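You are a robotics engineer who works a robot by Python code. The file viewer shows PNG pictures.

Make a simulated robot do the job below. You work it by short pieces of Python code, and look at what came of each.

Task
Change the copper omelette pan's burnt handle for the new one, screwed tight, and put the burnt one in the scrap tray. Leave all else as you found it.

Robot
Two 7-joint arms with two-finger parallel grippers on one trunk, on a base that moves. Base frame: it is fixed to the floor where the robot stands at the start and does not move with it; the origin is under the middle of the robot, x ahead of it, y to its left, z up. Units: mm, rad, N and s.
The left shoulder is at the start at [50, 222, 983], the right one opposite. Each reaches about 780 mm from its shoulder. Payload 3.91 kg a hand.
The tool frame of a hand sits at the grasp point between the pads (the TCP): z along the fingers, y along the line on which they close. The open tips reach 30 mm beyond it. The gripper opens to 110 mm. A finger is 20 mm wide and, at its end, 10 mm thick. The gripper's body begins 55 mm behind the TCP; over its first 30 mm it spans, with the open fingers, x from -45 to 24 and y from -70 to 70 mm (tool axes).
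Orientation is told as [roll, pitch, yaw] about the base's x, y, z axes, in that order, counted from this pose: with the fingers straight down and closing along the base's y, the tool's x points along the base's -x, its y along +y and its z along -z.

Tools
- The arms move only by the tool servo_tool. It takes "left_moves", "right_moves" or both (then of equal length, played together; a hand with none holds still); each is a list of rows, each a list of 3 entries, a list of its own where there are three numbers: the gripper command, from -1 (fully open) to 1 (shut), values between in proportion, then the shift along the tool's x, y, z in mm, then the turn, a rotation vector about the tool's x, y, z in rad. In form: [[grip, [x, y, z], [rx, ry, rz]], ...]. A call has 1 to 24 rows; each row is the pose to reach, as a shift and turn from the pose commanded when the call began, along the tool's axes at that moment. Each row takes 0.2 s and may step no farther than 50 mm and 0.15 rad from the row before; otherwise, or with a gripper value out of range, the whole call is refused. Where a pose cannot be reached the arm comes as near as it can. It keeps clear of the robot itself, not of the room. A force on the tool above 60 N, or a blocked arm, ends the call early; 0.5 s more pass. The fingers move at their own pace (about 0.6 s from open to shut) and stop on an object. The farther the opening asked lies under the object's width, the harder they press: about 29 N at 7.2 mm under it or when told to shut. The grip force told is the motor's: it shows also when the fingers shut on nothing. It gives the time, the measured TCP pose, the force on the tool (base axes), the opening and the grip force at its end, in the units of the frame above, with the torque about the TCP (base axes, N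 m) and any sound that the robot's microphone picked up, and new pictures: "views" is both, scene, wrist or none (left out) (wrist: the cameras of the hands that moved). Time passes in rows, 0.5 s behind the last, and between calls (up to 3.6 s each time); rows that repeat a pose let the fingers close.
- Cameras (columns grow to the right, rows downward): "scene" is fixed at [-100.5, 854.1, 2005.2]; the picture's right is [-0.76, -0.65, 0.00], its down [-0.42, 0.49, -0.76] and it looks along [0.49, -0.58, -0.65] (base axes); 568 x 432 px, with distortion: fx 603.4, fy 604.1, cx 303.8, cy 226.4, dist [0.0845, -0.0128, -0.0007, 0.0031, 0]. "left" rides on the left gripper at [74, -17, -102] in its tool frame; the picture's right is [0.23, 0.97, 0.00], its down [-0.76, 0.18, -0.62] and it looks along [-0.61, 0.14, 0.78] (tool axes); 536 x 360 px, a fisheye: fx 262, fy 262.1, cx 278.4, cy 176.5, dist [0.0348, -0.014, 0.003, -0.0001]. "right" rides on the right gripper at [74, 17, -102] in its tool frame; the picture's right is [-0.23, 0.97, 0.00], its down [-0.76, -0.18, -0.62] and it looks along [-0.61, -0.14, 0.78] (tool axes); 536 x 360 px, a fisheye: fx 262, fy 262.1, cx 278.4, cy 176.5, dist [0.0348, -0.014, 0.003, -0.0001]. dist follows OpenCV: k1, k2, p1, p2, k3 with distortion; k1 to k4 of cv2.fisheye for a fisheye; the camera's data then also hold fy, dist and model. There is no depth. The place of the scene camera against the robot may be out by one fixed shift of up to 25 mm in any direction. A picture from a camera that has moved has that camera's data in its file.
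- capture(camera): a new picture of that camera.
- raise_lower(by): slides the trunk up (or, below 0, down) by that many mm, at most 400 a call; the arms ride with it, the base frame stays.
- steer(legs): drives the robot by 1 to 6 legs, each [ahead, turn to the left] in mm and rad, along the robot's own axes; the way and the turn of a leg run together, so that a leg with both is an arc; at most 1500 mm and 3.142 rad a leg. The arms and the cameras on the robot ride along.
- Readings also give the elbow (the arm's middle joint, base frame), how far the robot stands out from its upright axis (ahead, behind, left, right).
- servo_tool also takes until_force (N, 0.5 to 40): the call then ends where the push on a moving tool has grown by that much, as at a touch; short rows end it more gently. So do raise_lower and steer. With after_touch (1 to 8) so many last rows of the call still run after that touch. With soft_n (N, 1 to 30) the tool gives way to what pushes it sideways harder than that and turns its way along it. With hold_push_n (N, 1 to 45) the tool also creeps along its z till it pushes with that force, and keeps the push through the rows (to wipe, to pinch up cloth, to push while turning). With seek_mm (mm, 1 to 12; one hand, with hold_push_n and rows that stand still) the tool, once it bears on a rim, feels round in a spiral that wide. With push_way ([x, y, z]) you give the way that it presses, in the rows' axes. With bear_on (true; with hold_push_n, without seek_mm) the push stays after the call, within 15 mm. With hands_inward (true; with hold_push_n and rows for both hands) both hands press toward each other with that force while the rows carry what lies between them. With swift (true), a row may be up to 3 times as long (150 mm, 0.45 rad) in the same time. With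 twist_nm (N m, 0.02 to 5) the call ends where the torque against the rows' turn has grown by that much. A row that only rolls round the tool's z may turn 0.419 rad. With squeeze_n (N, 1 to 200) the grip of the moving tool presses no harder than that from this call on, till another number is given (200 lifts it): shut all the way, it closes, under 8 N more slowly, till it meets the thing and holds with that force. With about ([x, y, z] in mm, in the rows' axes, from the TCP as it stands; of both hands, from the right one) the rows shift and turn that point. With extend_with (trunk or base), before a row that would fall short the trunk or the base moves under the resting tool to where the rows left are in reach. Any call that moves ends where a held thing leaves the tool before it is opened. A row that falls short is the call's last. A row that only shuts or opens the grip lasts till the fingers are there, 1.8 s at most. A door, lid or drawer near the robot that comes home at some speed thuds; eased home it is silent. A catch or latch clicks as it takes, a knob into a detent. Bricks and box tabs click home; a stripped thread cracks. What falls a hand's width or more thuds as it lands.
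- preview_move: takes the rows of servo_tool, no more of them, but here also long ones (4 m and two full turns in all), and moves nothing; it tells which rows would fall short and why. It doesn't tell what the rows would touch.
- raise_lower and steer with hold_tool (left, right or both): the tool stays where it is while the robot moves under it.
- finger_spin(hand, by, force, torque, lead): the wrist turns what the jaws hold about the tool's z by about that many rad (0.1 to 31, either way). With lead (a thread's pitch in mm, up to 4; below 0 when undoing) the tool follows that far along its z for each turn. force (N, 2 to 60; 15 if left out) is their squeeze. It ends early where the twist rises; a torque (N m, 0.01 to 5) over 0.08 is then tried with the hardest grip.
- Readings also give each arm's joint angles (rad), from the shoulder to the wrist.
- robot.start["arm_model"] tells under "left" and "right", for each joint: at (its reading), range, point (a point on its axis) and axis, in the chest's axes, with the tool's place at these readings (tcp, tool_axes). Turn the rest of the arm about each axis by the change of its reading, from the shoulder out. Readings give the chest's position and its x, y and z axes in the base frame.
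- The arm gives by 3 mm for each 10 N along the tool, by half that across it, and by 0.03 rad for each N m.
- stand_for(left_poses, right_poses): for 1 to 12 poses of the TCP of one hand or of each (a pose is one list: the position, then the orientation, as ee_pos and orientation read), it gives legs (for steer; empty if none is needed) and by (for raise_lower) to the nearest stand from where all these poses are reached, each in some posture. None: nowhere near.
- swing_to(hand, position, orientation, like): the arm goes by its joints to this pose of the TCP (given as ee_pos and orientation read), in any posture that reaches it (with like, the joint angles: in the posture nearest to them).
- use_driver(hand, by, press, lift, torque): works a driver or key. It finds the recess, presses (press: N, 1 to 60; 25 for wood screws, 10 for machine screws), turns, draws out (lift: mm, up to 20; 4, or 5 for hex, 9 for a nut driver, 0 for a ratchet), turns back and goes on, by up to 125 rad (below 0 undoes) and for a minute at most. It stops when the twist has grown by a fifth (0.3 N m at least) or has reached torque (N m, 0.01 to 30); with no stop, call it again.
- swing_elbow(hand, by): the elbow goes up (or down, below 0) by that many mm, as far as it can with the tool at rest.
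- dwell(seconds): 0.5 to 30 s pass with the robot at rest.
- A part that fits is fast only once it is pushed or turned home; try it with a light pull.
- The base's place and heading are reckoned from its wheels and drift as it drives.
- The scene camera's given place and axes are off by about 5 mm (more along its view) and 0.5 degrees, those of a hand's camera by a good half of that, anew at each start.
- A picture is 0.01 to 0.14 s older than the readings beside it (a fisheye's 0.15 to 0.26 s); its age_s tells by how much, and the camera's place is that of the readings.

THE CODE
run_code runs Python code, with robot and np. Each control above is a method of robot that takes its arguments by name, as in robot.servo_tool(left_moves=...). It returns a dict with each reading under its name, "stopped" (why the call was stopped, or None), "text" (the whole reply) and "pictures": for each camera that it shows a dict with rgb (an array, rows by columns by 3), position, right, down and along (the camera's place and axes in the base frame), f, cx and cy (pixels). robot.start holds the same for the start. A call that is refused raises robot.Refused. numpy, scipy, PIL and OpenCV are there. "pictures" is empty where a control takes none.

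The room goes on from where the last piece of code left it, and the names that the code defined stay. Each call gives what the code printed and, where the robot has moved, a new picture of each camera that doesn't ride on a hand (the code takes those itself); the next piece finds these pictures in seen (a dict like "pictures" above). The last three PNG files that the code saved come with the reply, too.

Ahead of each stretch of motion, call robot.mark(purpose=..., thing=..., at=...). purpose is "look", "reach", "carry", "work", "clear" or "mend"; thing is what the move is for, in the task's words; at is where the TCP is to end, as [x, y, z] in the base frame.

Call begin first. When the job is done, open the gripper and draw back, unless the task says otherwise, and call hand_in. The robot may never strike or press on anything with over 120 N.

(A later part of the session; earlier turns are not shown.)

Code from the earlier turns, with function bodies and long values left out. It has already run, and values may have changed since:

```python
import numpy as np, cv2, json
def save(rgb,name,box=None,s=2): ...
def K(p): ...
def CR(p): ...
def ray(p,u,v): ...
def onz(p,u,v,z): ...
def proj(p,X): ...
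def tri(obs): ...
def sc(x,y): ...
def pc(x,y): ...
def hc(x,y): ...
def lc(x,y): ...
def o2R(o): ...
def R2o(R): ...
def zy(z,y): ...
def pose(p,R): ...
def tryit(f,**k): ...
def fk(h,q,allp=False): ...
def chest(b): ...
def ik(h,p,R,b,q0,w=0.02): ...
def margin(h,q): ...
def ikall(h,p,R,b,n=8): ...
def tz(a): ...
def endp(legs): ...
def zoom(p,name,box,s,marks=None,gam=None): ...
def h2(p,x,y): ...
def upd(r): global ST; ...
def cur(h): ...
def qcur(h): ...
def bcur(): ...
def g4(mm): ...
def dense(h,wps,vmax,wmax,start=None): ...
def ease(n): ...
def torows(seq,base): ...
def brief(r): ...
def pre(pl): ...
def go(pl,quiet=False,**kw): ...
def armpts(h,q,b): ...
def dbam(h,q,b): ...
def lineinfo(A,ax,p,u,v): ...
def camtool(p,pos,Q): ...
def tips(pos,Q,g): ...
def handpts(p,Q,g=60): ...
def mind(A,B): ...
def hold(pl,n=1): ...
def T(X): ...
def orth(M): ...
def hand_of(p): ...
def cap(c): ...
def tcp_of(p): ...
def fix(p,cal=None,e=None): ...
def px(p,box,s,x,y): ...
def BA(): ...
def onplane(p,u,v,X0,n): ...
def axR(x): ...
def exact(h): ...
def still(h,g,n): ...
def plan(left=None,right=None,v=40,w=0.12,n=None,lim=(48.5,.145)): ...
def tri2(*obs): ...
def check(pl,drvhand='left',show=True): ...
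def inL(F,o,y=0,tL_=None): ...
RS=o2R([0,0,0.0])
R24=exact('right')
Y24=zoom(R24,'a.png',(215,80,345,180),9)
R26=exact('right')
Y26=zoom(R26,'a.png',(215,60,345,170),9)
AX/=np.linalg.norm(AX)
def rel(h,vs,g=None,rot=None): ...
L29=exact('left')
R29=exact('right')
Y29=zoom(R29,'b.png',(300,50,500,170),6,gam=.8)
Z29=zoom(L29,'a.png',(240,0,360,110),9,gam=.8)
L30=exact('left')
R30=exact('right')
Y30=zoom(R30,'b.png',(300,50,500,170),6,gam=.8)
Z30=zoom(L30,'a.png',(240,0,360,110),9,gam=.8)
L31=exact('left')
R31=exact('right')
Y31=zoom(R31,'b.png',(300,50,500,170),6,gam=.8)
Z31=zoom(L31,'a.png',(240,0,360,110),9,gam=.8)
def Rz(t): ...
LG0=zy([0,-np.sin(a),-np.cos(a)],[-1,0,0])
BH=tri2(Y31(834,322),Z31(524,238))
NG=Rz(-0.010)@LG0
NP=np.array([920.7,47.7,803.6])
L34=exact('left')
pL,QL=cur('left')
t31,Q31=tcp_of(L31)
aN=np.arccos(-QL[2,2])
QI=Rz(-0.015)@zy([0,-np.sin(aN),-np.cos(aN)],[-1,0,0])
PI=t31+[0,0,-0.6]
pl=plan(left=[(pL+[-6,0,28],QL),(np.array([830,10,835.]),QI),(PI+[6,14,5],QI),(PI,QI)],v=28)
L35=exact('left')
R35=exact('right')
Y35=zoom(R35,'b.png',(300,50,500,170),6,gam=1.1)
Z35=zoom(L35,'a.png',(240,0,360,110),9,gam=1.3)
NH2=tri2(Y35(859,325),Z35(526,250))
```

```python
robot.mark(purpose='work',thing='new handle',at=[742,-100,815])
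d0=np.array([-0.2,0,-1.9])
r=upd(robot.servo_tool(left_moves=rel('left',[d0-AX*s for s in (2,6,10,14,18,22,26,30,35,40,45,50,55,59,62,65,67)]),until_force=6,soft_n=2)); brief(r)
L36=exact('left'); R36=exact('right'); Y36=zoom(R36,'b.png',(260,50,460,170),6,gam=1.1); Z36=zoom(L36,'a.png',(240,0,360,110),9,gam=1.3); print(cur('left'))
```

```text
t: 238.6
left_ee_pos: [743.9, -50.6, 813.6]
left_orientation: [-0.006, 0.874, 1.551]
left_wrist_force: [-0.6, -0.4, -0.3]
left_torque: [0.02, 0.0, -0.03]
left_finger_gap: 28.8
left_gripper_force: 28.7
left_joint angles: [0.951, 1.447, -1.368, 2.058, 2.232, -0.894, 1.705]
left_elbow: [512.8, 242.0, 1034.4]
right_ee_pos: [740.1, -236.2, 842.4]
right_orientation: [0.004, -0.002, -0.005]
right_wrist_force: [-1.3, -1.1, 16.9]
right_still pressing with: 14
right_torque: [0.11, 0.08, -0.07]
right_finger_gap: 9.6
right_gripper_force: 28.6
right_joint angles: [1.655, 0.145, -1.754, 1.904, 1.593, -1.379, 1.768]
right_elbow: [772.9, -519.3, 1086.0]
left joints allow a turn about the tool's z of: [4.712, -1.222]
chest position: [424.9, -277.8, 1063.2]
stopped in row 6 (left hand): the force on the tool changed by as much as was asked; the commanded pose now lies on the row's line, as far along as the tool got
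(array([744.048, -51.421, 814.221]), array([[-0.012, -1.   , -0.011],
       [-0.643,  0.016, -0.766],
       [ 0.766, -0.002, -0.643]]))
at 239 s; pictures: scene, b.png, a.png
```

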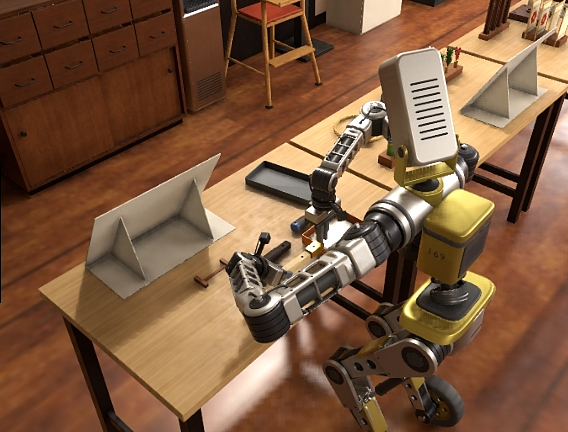

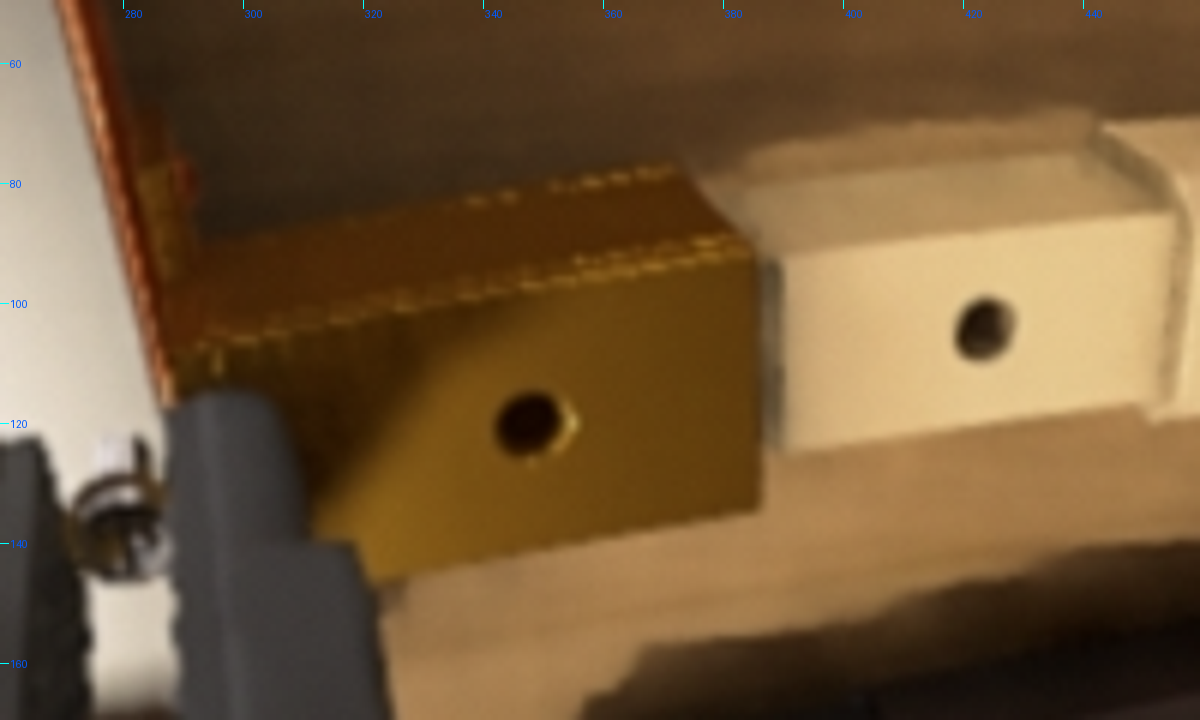

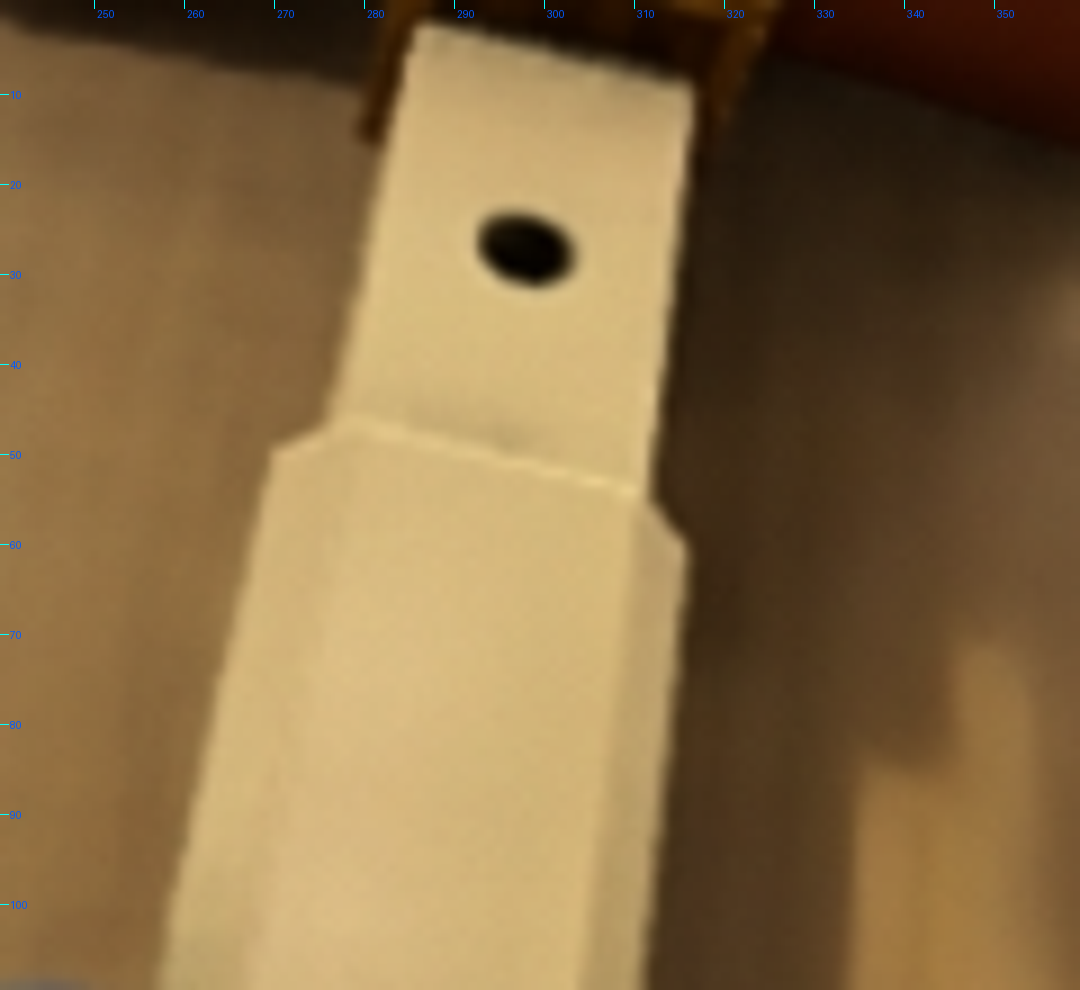

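```python
def relinfo(name,Lp,Rp,hL,hR,sockL,cornersR):
    H=tri2(hL,hR); c=[onz(fix(Rp),*q[1:],809.7) for q in cornersR]; sl=onz(fix(Lp),*sockL[1:],785)
    print(name,'hole',H,'mouth',c[0],c[1],'sockhole',c[2],'dx(R)',round(H[0][0]-(c[0][0]+c[1][0])/2,2),'dx(L)',round(H[0][0]-sl[0]+14.5,2),sl)
relinfo('29',L29,R29,Z29(524,238),Y29(543,364),Z29(292,357),[Y29(516,252),Y29(519,509),Y29(293,424)])
relinfo('30',L30,R30,Z30(524,238),Y30(553,361),Z30(292,351),[Y30(516,252),Y30(519,509),Y30(293,424)])
relinfo('31',L31,R31,Z31(524,238),Y31(834,322),Z31(360,66),[Y31(516,252),Y31(519,509),Y31(293,424)])
relinfo('35',L35,R35,Z35(526,250),Y35(859,325),Z35(378,68),[Y35(516,252),Y35(519,509),Y35(293,423)])
relinfo('36',L36,R36,Z36(526,250),Y36(984,329),Z36(358,142),[Y36(757,252),Y36(761,510),Y36(535,425)])
zoom(L36,'a.png',(265,0,335,35),16,gam=.55); zoom(L30,'b.png',(260,5,330,55),16,gam=.7); zoom(R36,'c.png',(355,65,425,145),12,gam=.8)
```

```text
29 hole (array([ 741.212, -167.485,  807.699]), [0.34, 0.34]) mouth [ 728.322 -170.779  809.7  ] [ 756.5   -171.105  809.7  ] sockhole [ 742.131 -193.967  809.7  ] dx(R) -1.2 dx(L) 1.15 [ 754.562 -170.867  785.   ]
30 hole (array([ 740.919, -166.628,  808.218]), [0.32, 0.32]) mouth [ 728.425 -170.795  809.7  ] [ 756.612 -171.117  809.7  ] sockhole [ 742.228 -193.994  809.7  ] dx(R) -1.6 dx(L) 1.09 [ 754.331 -171.197  785.   ]
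31 hole (array([ 742.412, -133.141,  806.231]), [0.49, 0.49]) mouth [ 728.409 -170.814  809.7  ] [ 756.592 -171.137  809.7  ] sockhole [ 742.211 -194.011  809.7  ] dx(R) -0.09 dx(L) 1.81 [ 755.105 -170.308  785.   ]
35 hole (array([ 742.533, -131.471,  808.224]), [0.07, 0.07]) mouth [ 728.398 -170.96   809.7  ] [ 756.575 -171.292  809.7  ] sockhole [ 742.086 -194.148  809.7  ] dx(R) 0.05 dx(L) 2.5 [ 754.535 -173.604  785.   ]
36 hole (array([ 742.265, -146.807,  803.818]), [0.23, 0.23]) mouth [ 727.136 -174.227  809.7  ] [ 755.301 -174.484  809.7  ] sockhole [ 741.041 -197.23   809.7  ] dx(R) 1.05 dx(L) 1.68 [ 755.083 -174.2    785.   ]
at 239 s; pictures: a.png, b.png, c.png
```

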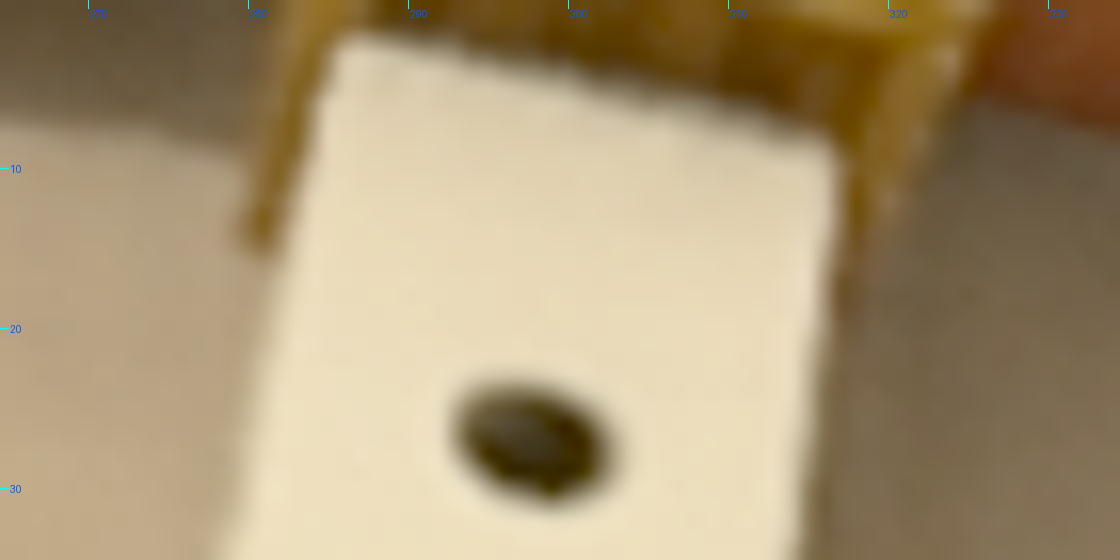

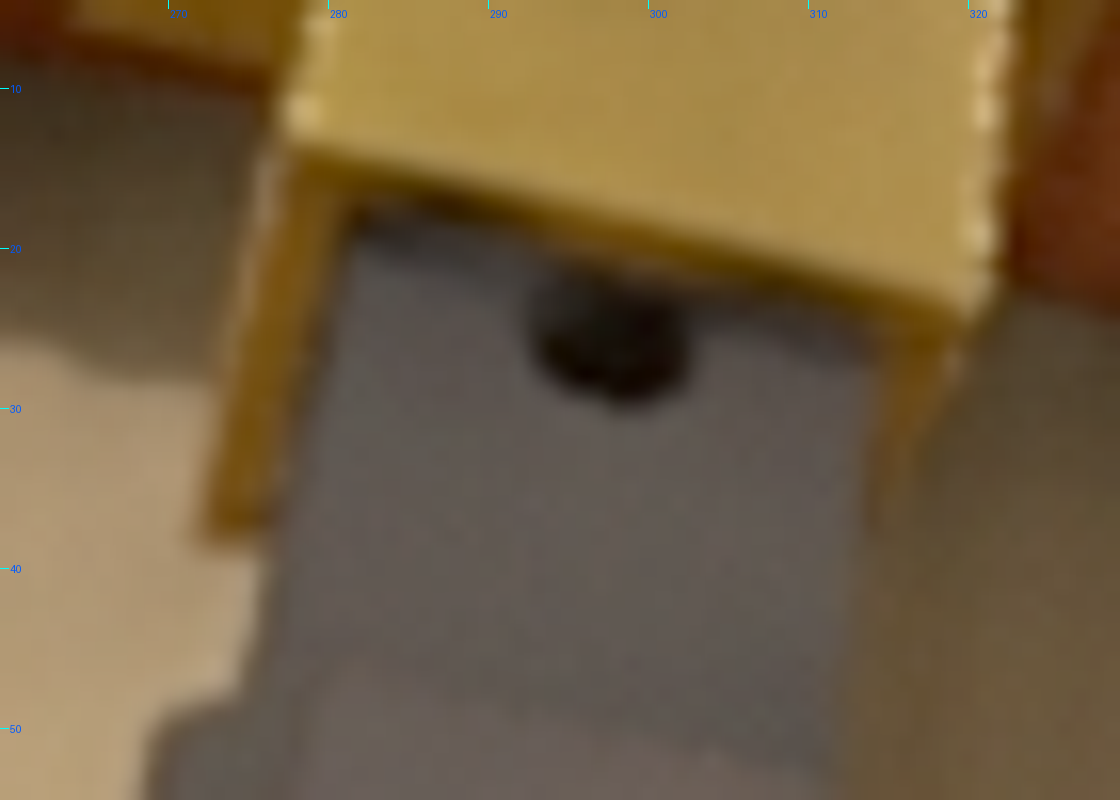

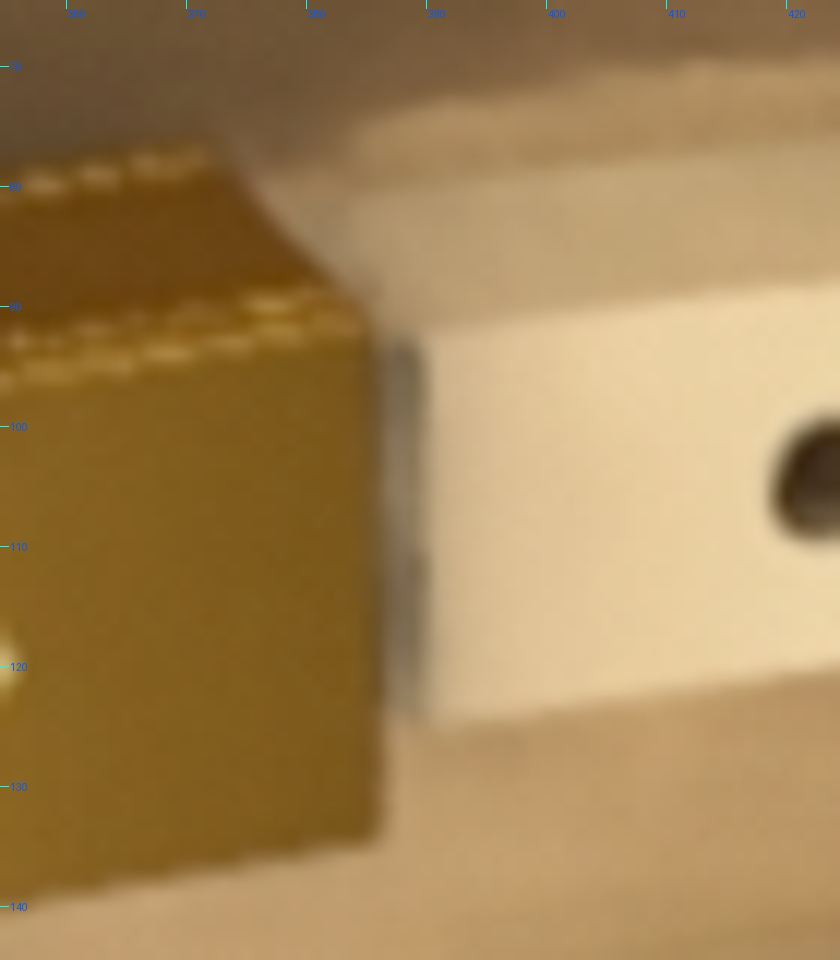

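```python
d0=np.array([-0.9,0,2.5])
rows=rel('left',[AX*1.5+d0*.3,AX*1.5+d0,AX*1+d0]+[d0-AX*s for s in (0.5,2,4,6,9,12,15,18,18)])
r=upd(robot.servo_tool(left_moves=rows,until_force=5)); brief(r)
L37=exact('left'); R37=exact('right'); Y37=zoom(R37,'b.png',(260,50,460,170),6,gam=1.1); Z37=zoom(L37,'a.png',(240,0,360,110),9,gam=1.); print(cur('left'))
```

```text
t: 240.9
left_ee_pos: [741.6, -55.9, 817.8]
left_orientation: [-0.006, 0.874, 1.551]
left_wrist_force: [0.7, 1.3, -0.3]
left_torque: [0.01, 0.01, 0.0]
left_finger_gap: 28.8
left_gripper_force: 29.1
left_joint angles: [0.953, 1.445, -1.361, 2.075, 2.22, -0.887, 1.731]
left_elbow: [514.4, 237.6, 1035.2]
right_ee_pos: [740.0, -236.2, 842.5]
right_orientation: [0.004, -0.002, -0.003]
right_wrist_force: [0.2, -0.6, 13.9]
right_still pressing with: 14
right_torque: [0.13, 0.08, -0.03]
right_finger_gap: 9.7
right_gripper_force: 28.8
right_joint angles: [1.655, 0.147, -1.754, 1.906, 1.592, -1.379, 1.77]
right_elbow: [772.9, -519.3, 1086.0]
left joints allow a turn about the tool's z of: [4.712, -1.222]
chest position: [425.1, -277.7, 1063.2]
stopped in row 9 (left hand): the force on the tool changed by as much as was asked; the commanded pose now lies on the row's line, as far along as the tool got
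(array([742.261, -55.402, 816.451]), array([[-0.011, -1.   , -0.009],
       [-0.642,  0.014, -0.767],
       [ 0.767, -0.002, -0.642]]))
at 241 s; pictures: scene, b.png, a.png
```

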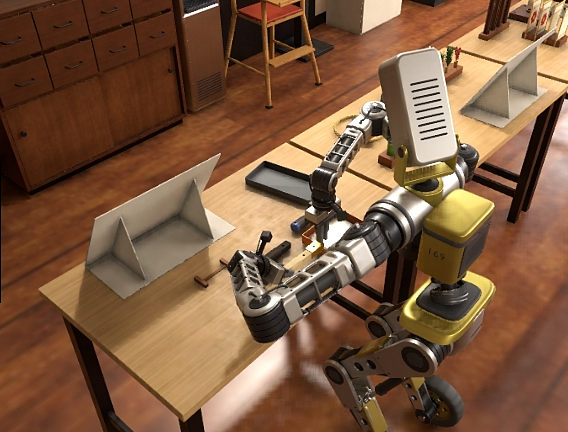

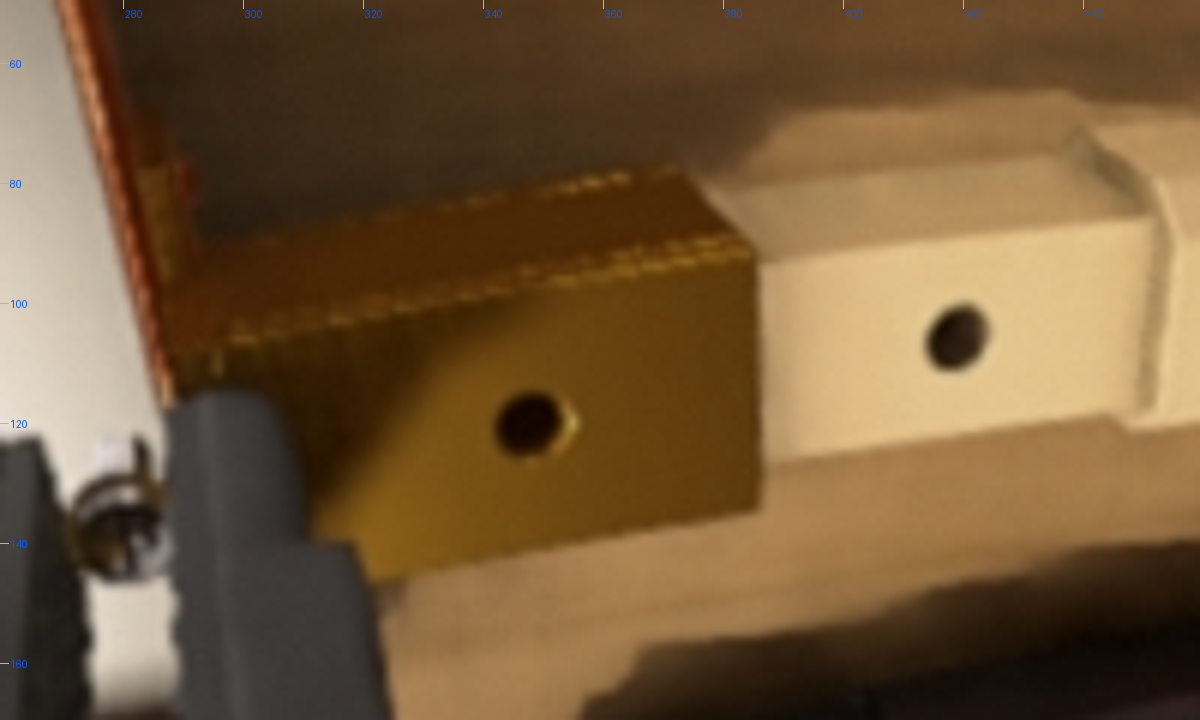

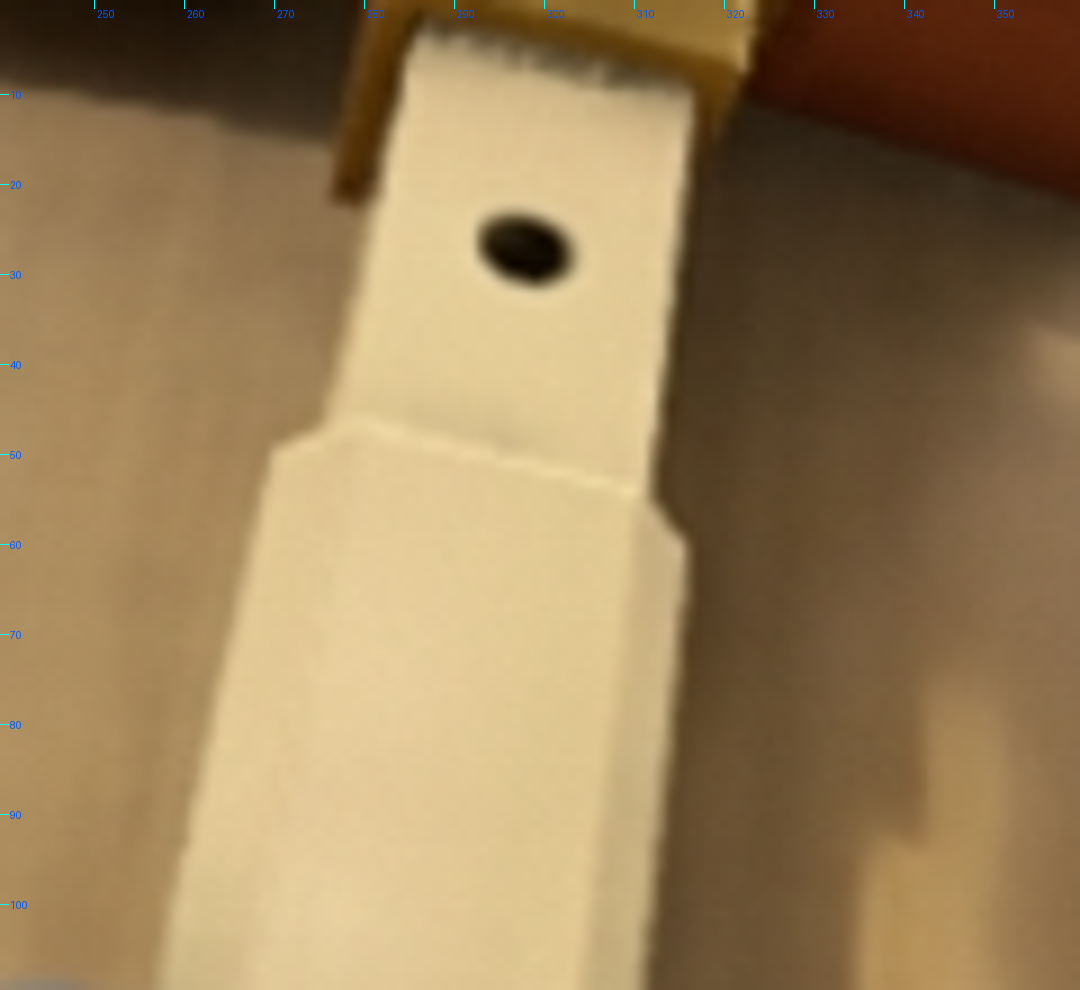

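```python
relinfo('37',L37,R37,Z37(526,250),Y37(957,337),Z37(331,203),[Y37(757,252),Y37(761,510),Y37(535,425)])
def prof(p,u0,u1,v0,v1,axis):
    A=np.asarray(p['rgb']).astype(float)[v0:v1,u0:u1].mean(axis=axis); return A
for n,p in [('29',R29),('30',R30),('37',R37)]:
    A=np.asarray(p['rgb']).astype(float)
    out=[]
    for u in (394,400,406):
        col=A[:,u-1:u+2].mean(1); gr=np.linalg.norm(np.diff(col,axis=0),axis=1)
        e=[]
        for lo,hi in ((77,84),(88,96),(120,129)):
            k=lo+np.argmax(gr[lo:hi]); w=gr[k-1:k+2]; e.append(round(float((w*np.arange(k-1,k+2)).sum()/w.sum()+.5),2))
        out.append(e)
    print(n,out)
zoom(L37,'a.png',(265,0,335,35),16,gam=.7); zoom(L29,'b.png',(260,5,330,55),16,gam=.7)
```

```text
37 hole (array([ 741.004, -151.084,  806.148]), [0.17, 0.17]) mouth [ 727.098 -174.211  809.7  ] [ 755.277 -174.452  809.7  ] sockhole [ 741.019 -197.211  809.7  ] dx(R) -0.18 dx(L) 0.85 [ 754.652 -172.511  785.   ]
29 [[80.41, 92.66, 125.6], [79.44, 92.19, 124.57], [78.67, 90.81, 123.56]]
30 [[80.18, 92.36, 125.31], [79.29, 91.36, 124.3], [78.48, 90.58, 123.35]]
37 [[79.69, 92.43, 125.49], [78.88, 91.46, 124.66], [78.45, 90.65, 123.72]]
at 241 s; pictures: a.png, b.png
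```

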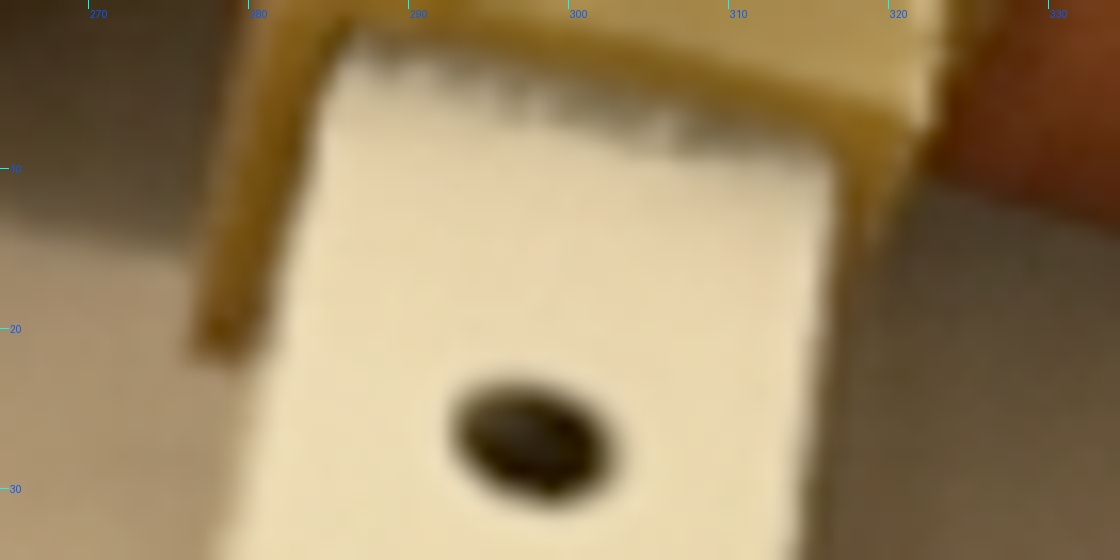

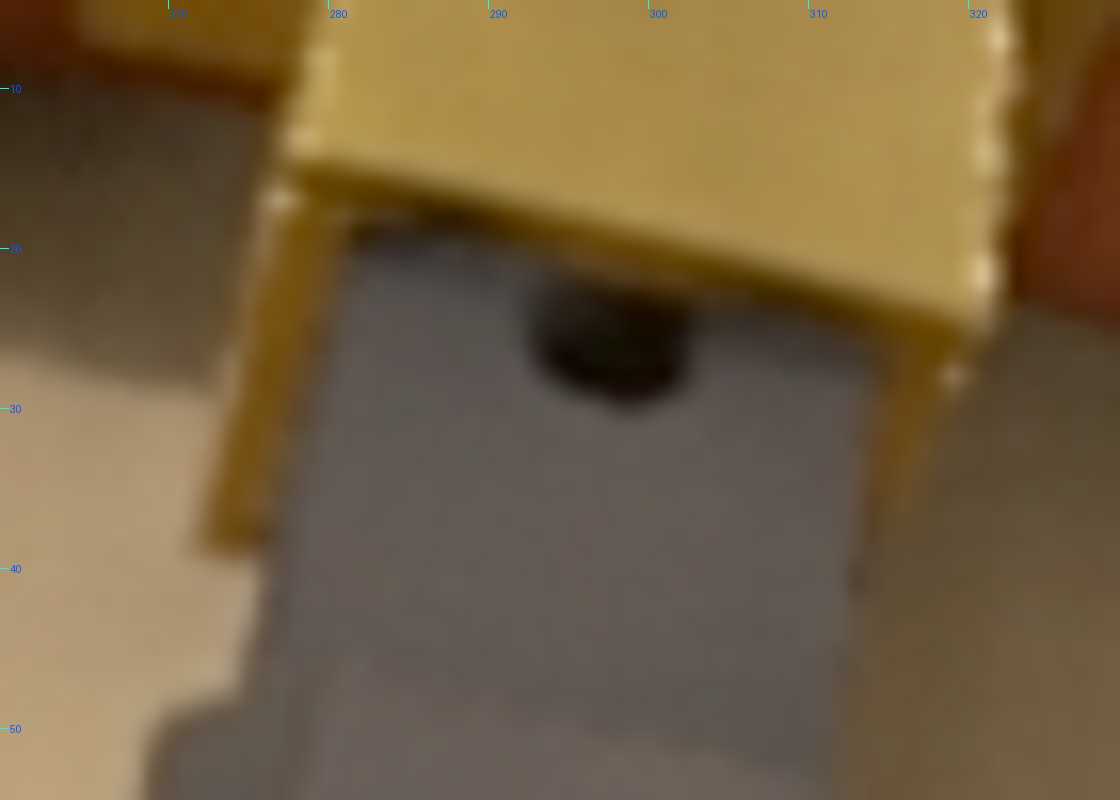

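```python
QL=cur('left')[1]; way=[float(x) for x in QL.T@(-AX)]
r=upd(robot.servo_tool(left_moves=still('left',1,8),hold_push_n=8,seek_mm=2,push_way=way)); brief(r)
L38=exact('left'); R38=exact('right'); Y38=zoom(R38,'b.png',(260,50,460,170),6,gam=1.1); Z38=zoom(L38,'a.png',(240,0,360,110),9,gam=1.); print(cur('left'))
```

```text
t: 261.0
left_ee_pos: [741.8, -104.6, 817.9]
left_orientation: [-0.007, 0.862, 1.552]
left_wrist_force: [-1.0, 8.0, -2.0]
left_mean force: [0.13, 6.59, -1.3]
left_torque: [0.12, 0.03, 0.0]
left_finger_gap: 28.4
left_gripper_force: 29.9
left_joint angles: [0.927, 1.337, -1.323, 2.154, 2.04, -0.813, 1.963]
left_elbow: [540.4, 230.3, 1014.8]
right_ee_pos: [740.4, -238.3, 841.0]
right_orientation: [-0.003, -0.001, -0.002]
right_wrist_force: [-2.0, -5.2, 14.9]
right_mean force: [-0.97, -3.01, 14.37]
right_still pressing with: 14
right_torque: [0.01, 0.09, -0.04]
right_finger_gap: 9.8
right_gripper_force: 29.3
right_joint angles: [1.655, 0.148, -1.754, 1.906, 1.595, -1.384, 1.765]
right_elbow: [775.3, -517.9, 1082.1]
left joints allow a turn about the tool's z of: [5.061, -1.047]
the left tool went since the first touch: [-0.2, -2.3, 1.0]
chest position: [424.7, -277.5, 1063.2]
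(array([ 743.592, -103.408,  817.489]), array([[-0.009, -1.   , -0.007],
       [-0.648,  0.011, -0.761],
       [ 0.761, -0.003, -0.648]]))
at 261 s; pictures: scene, b.png, a.png
```

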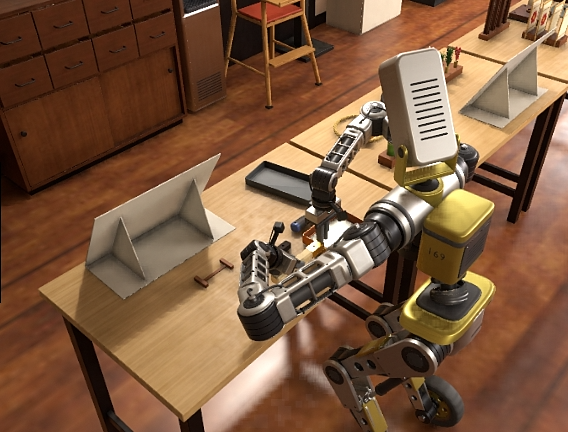

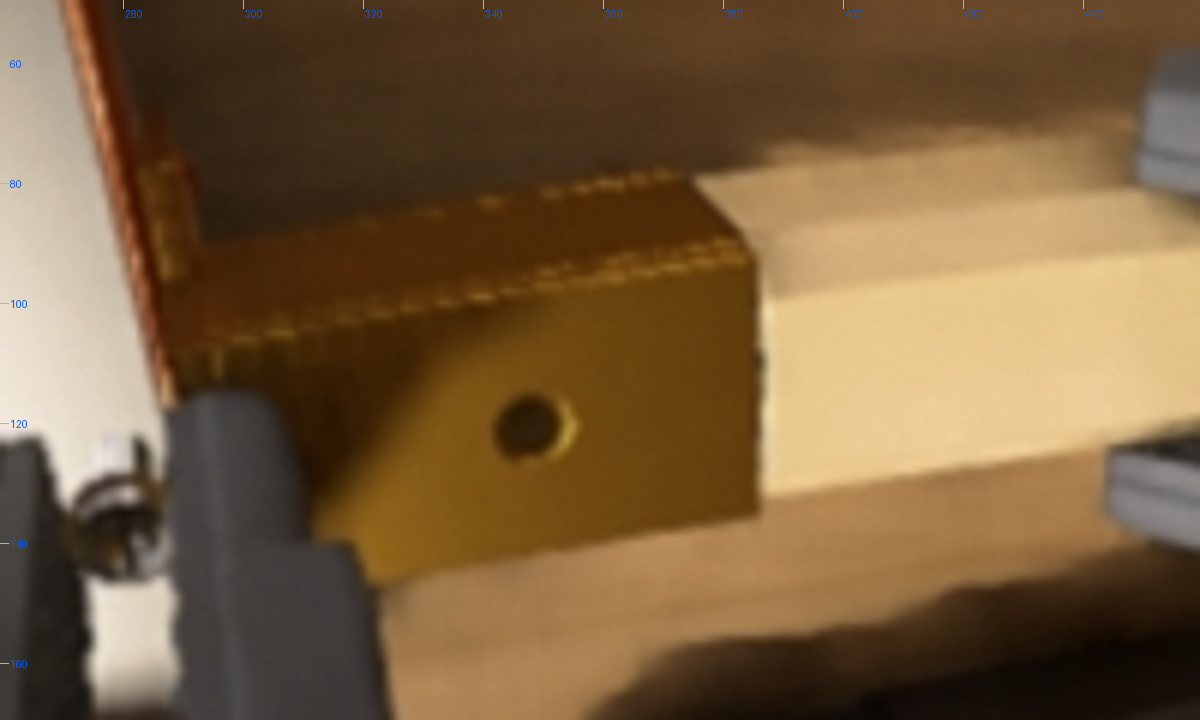

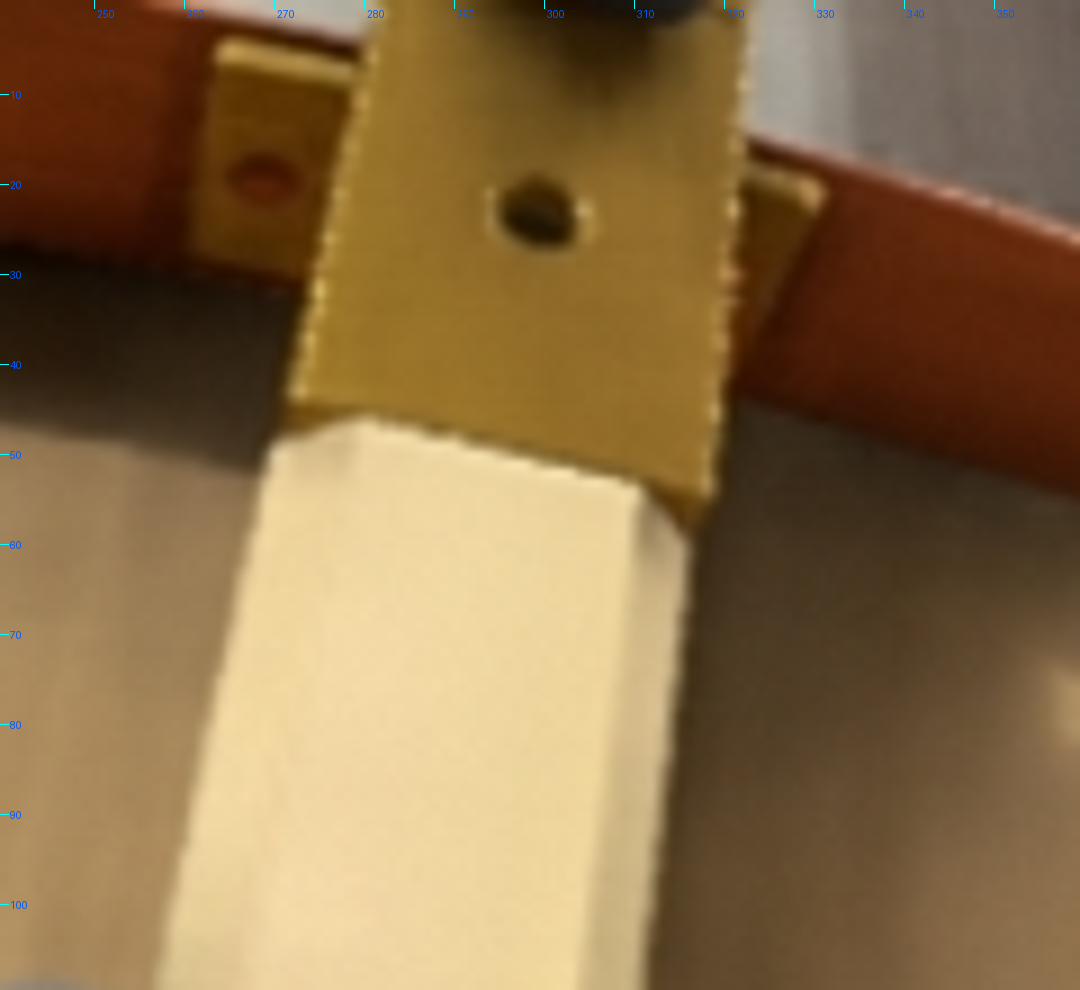

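```python
tR,QR=tcp_of(R38); Hh=onplane(fix(R38),*Y38(535,428)[1:],tR+QR[:,2]*30.5,np.array([0,0,1.])); print(Hh,tR)
robot.mark(purpose='carry',thing='screw',at=[float(Hh[0]),float(Hh[1]),842])
tgt=np.array([Hh[0],Hh[1]+0.3,tR[2]+15.5])
go(hold(plan(right=[(tR+[0,0,19],RS),((tR+tgt)/2+[0,0,13],RS),(tgt,RS)],v=10)))
L39=exact('left'); R39=exact('right'); Y39=zoom(R39,'b.png',(225,75,335,160),11); Z39=zoom(L39,'a.png',(255,0,345,75),12); print(cur('right'))
```

```text
[ 741.174 -197.723  810.92 ] [ 740.823 -237.148  841.42 ]
t: 262.8
left_ee_pos: [742.4, -106.6, 816.6]
left_orientation: [-0.009, 0.867, 1.551]
left_wrist_force: [0.2, 2.4, -1.1]
left_torque: [0.17, -0.01, -0.03]
left_finger_gap: 28.4
left_gripper_force: 28.7
left_joint angles: [0.927, 1.333, -1.323, 2.157, 2.037, -0.806, 1.967]
left_elbow: [540.7, 234.2, 1017.9]
right_ee_pos: [741.5, -198.5, 851.1]
right_orientation: [-0.012, 0.001, 0.001]
right_wrist_force: [-0.4, -4.6, 2.3]
right_torque: [-0.18, 0.01, -0.01]
right_finger_gap: 9.5
right_gripper_force: 29.3
right_joint angles: [1.658, 0.019, -1.717, 1.777, 1.628, -1.424, 1.763]
right_elbow: [776.3, -480.5, 1087.5]
right joints allow a turn about the tool's z of: [1.222, -4.712]
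chest position: [425.5, -277.7, 1063.2]
(array([ 741.031, -198.826,  851.562]), array([[-1.   , -0.   , -0.001],
       [-0.   ,  1.   , -0.012],
       [ 0.001, -0.012, -1.   ]]))
at 263 s; pictures: scene, b.png, a.png
```

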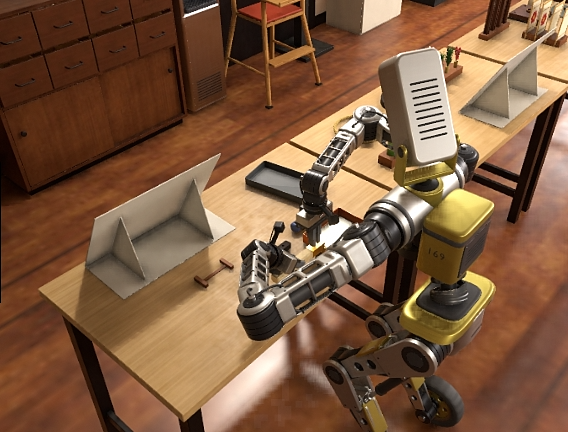

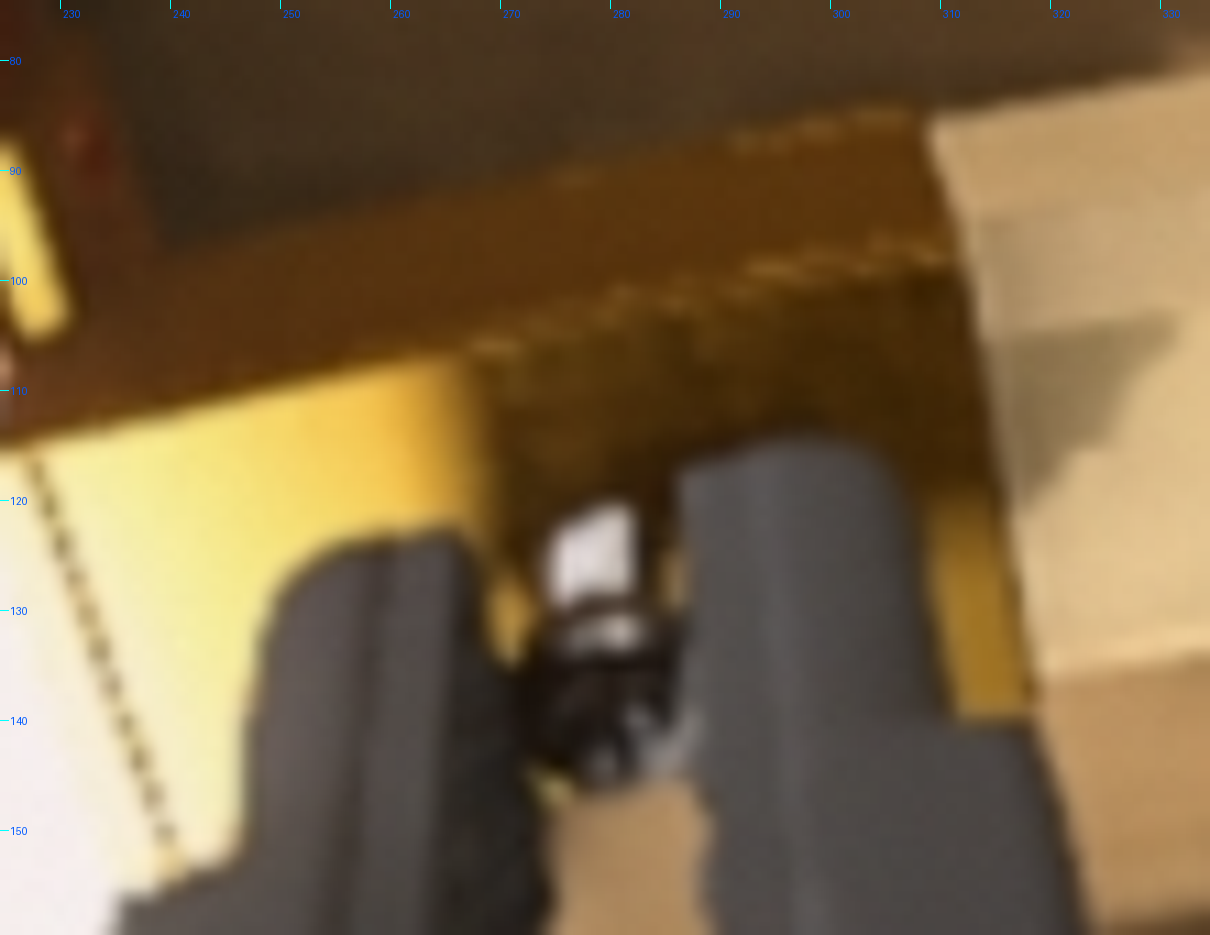

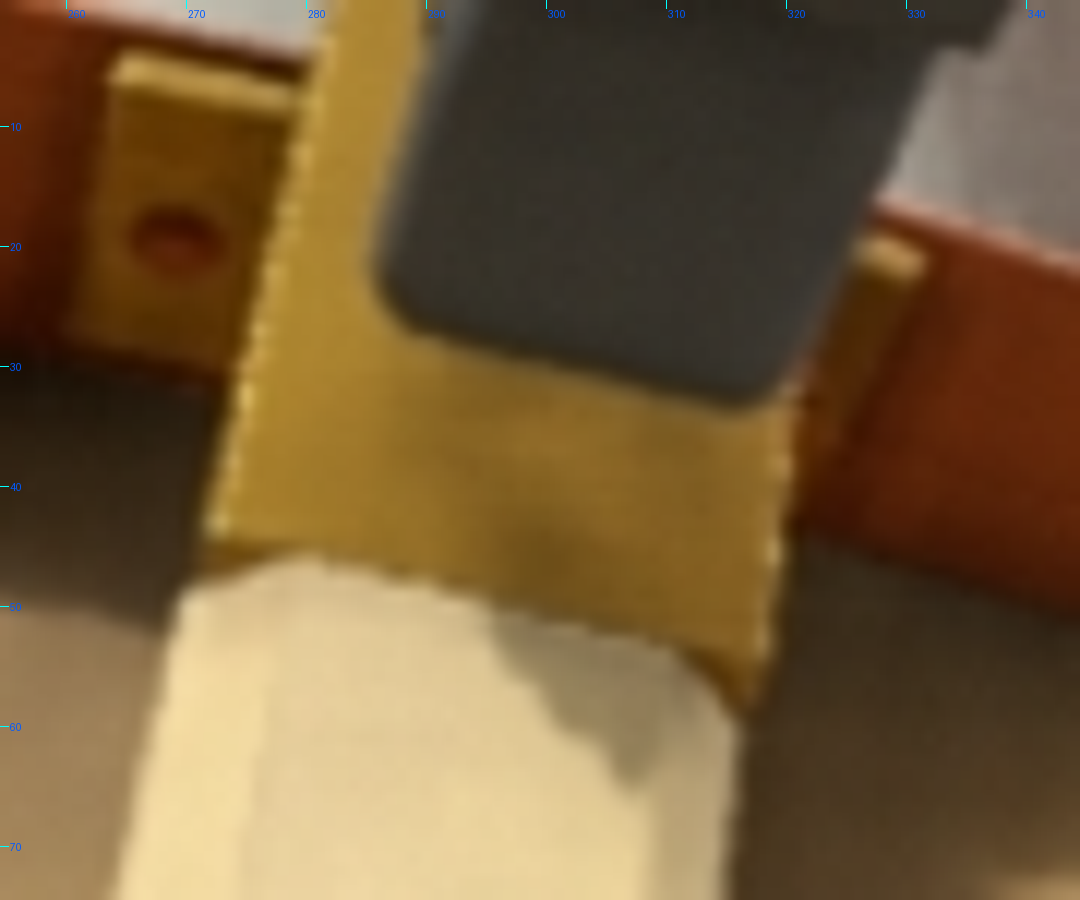

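```python
def socket_from(p,c_mouth,c_edge,z=810.3):
    A=onz(fix(p),*c_mouth[1:],z); B=onz(fix(p),*c_edge[1:],z); return A,B
tR,QR=tcp_of(R39)
A,B=socket_from(R39,Y39(968,264),Y39(33,455)); print(A,B)
A0,B0=socket_from(R26,Y26(829,170),Y26(190,325)); H0=onz(fix(R26),*Y26(579,403)[1:],810.3); print(A0,B0,H0)
Hn=H0+((A-A0)+(B-B0))/2; print('hole now',Hn,'in tool',QR.T@(Hn-tR))
A1,B1=socket_from(R24,Y24(916,218),Y24(103,385)); t24,Q24=tcp_of(R24); H1=H0+((A1-A0)+(B1-B0))/2; print('at pick, in tool',Q24.T@(H1-t24))
zoom(R26,'a.png',(262,110,300,155),22,gam=.7); zoom(R39,'b.png',(262,110,300,155),22,gam=.7)
```

```text
[ 728.262 -177.349  810.3  ] [ 727.496 -228.615  810.3  ]
[ 727.093 -176.591  810.3  ] [ 727.567 -228.147  810.3  ] [ 741.918 -199.863  810.3  ]
hole now [ 742.468 -200.476  810.3  ] in tool [-1.466 -1.151 41.278]
at pick, in tool [-0.877 -0.051 31.565]
at 263 s; pictures: a.png, b.png
```

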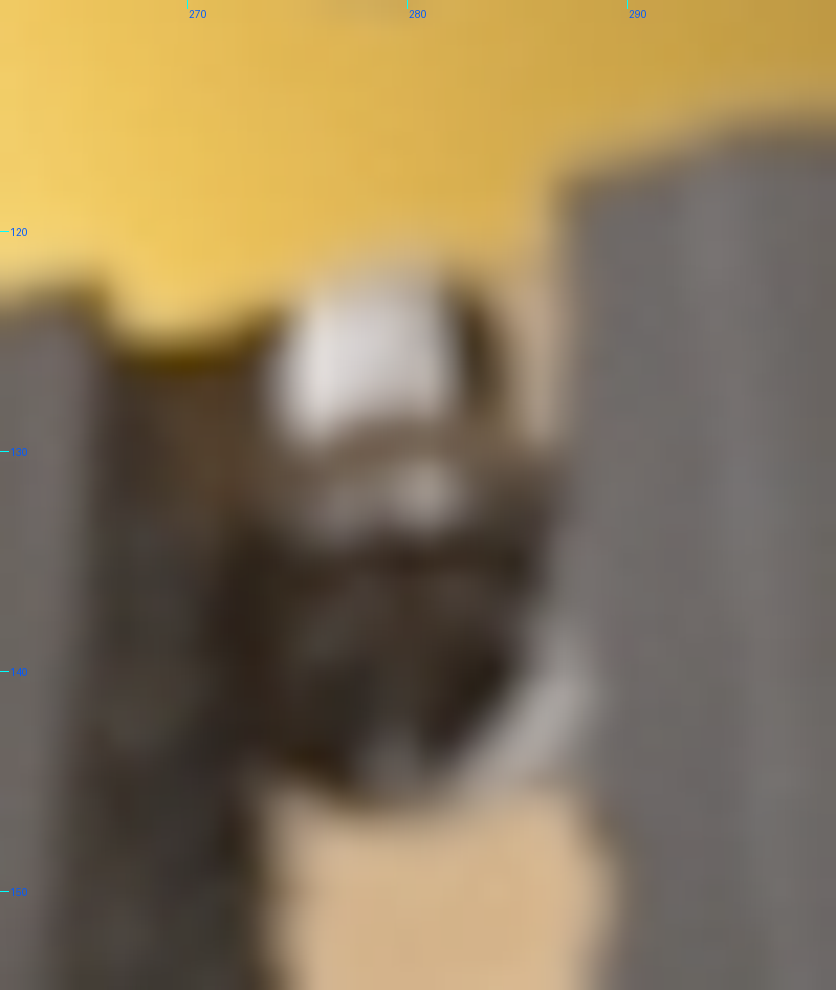

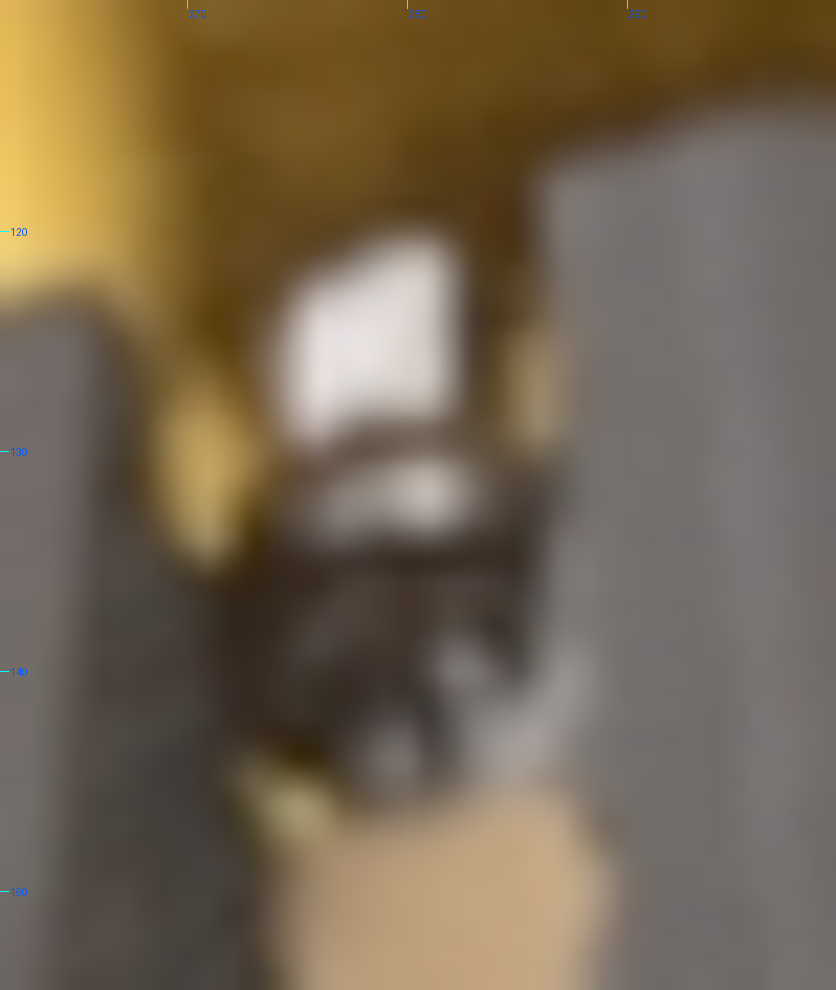

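```python
robot.mark(purpose='work',thing='screw',at=[741.6,-200.3,842])
rows=[[1,[-0.5,-1.9,z],[0,0,0]] for z in (-0.5,-0.5,1,3,5,7,8.5,9.7,10.5)]
r=upd(robot.servo_tool(right_moves=rows,until_force=4)); brief(r)
L40=exact('left'); R40=exact('right'); Y40=zoom(R40,'b.png',(215,80,345,180),9); Z40=zoom(L40,'a.png',(255,0,345,75),12); print(cur('right'))
```

```text
t: 264.2
left_ee_pos: [742.3, -106.6, 816.6]
left_orientation: [-0.009, 0.867, 1.552]
left_wrist_force: [-0.3, 0.4, -0.9]
left_torque: [0.03, -0.02, -0.01]
left_finger_gap: 28.4
left_gripper_force: 28.7
left_joint angles: [0.927, 1.333, -1.323, 2.157, 2.035, -0.806, 1.969]
left_elbow: [539.4, 230.0, 1014.9]
right_ee_pos: [742.3, -199.0, 852.1]
right_orientation: [-0.001, 0.001, 0.001]
right_wrist_force: [-0.4, -0.1, 0.9]
right_torque: [0.0, 0.0, 0.0]
right_finger_gap: 9.5
right_gripper_force: 29.4
right_joint angles: [1.656, 0.026, -1.714, 1.782, 1.625, -1.415, 1.761]
right_elbow: [774.8, -484.7, 1086.6]
right joints allow a turn about the tool's z of: [1.222, -4.712]
chest position: [426.2, -278.6, 1061.8]
stopped in row 4 (right hand): the force on the tool changed by as much as was asked; the commanded pose now lies on the row's line, as far along as the tool got
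(array([ 741.484, -198.665,  851.533]), array([[-1.   ,  0.001, -0.   ],
       [ 0.001,  1.   , -0.002],
       [ 0.   , -0.002, -1.   ]]))
at 264 s; pictures: scene, b.png, a.png
```

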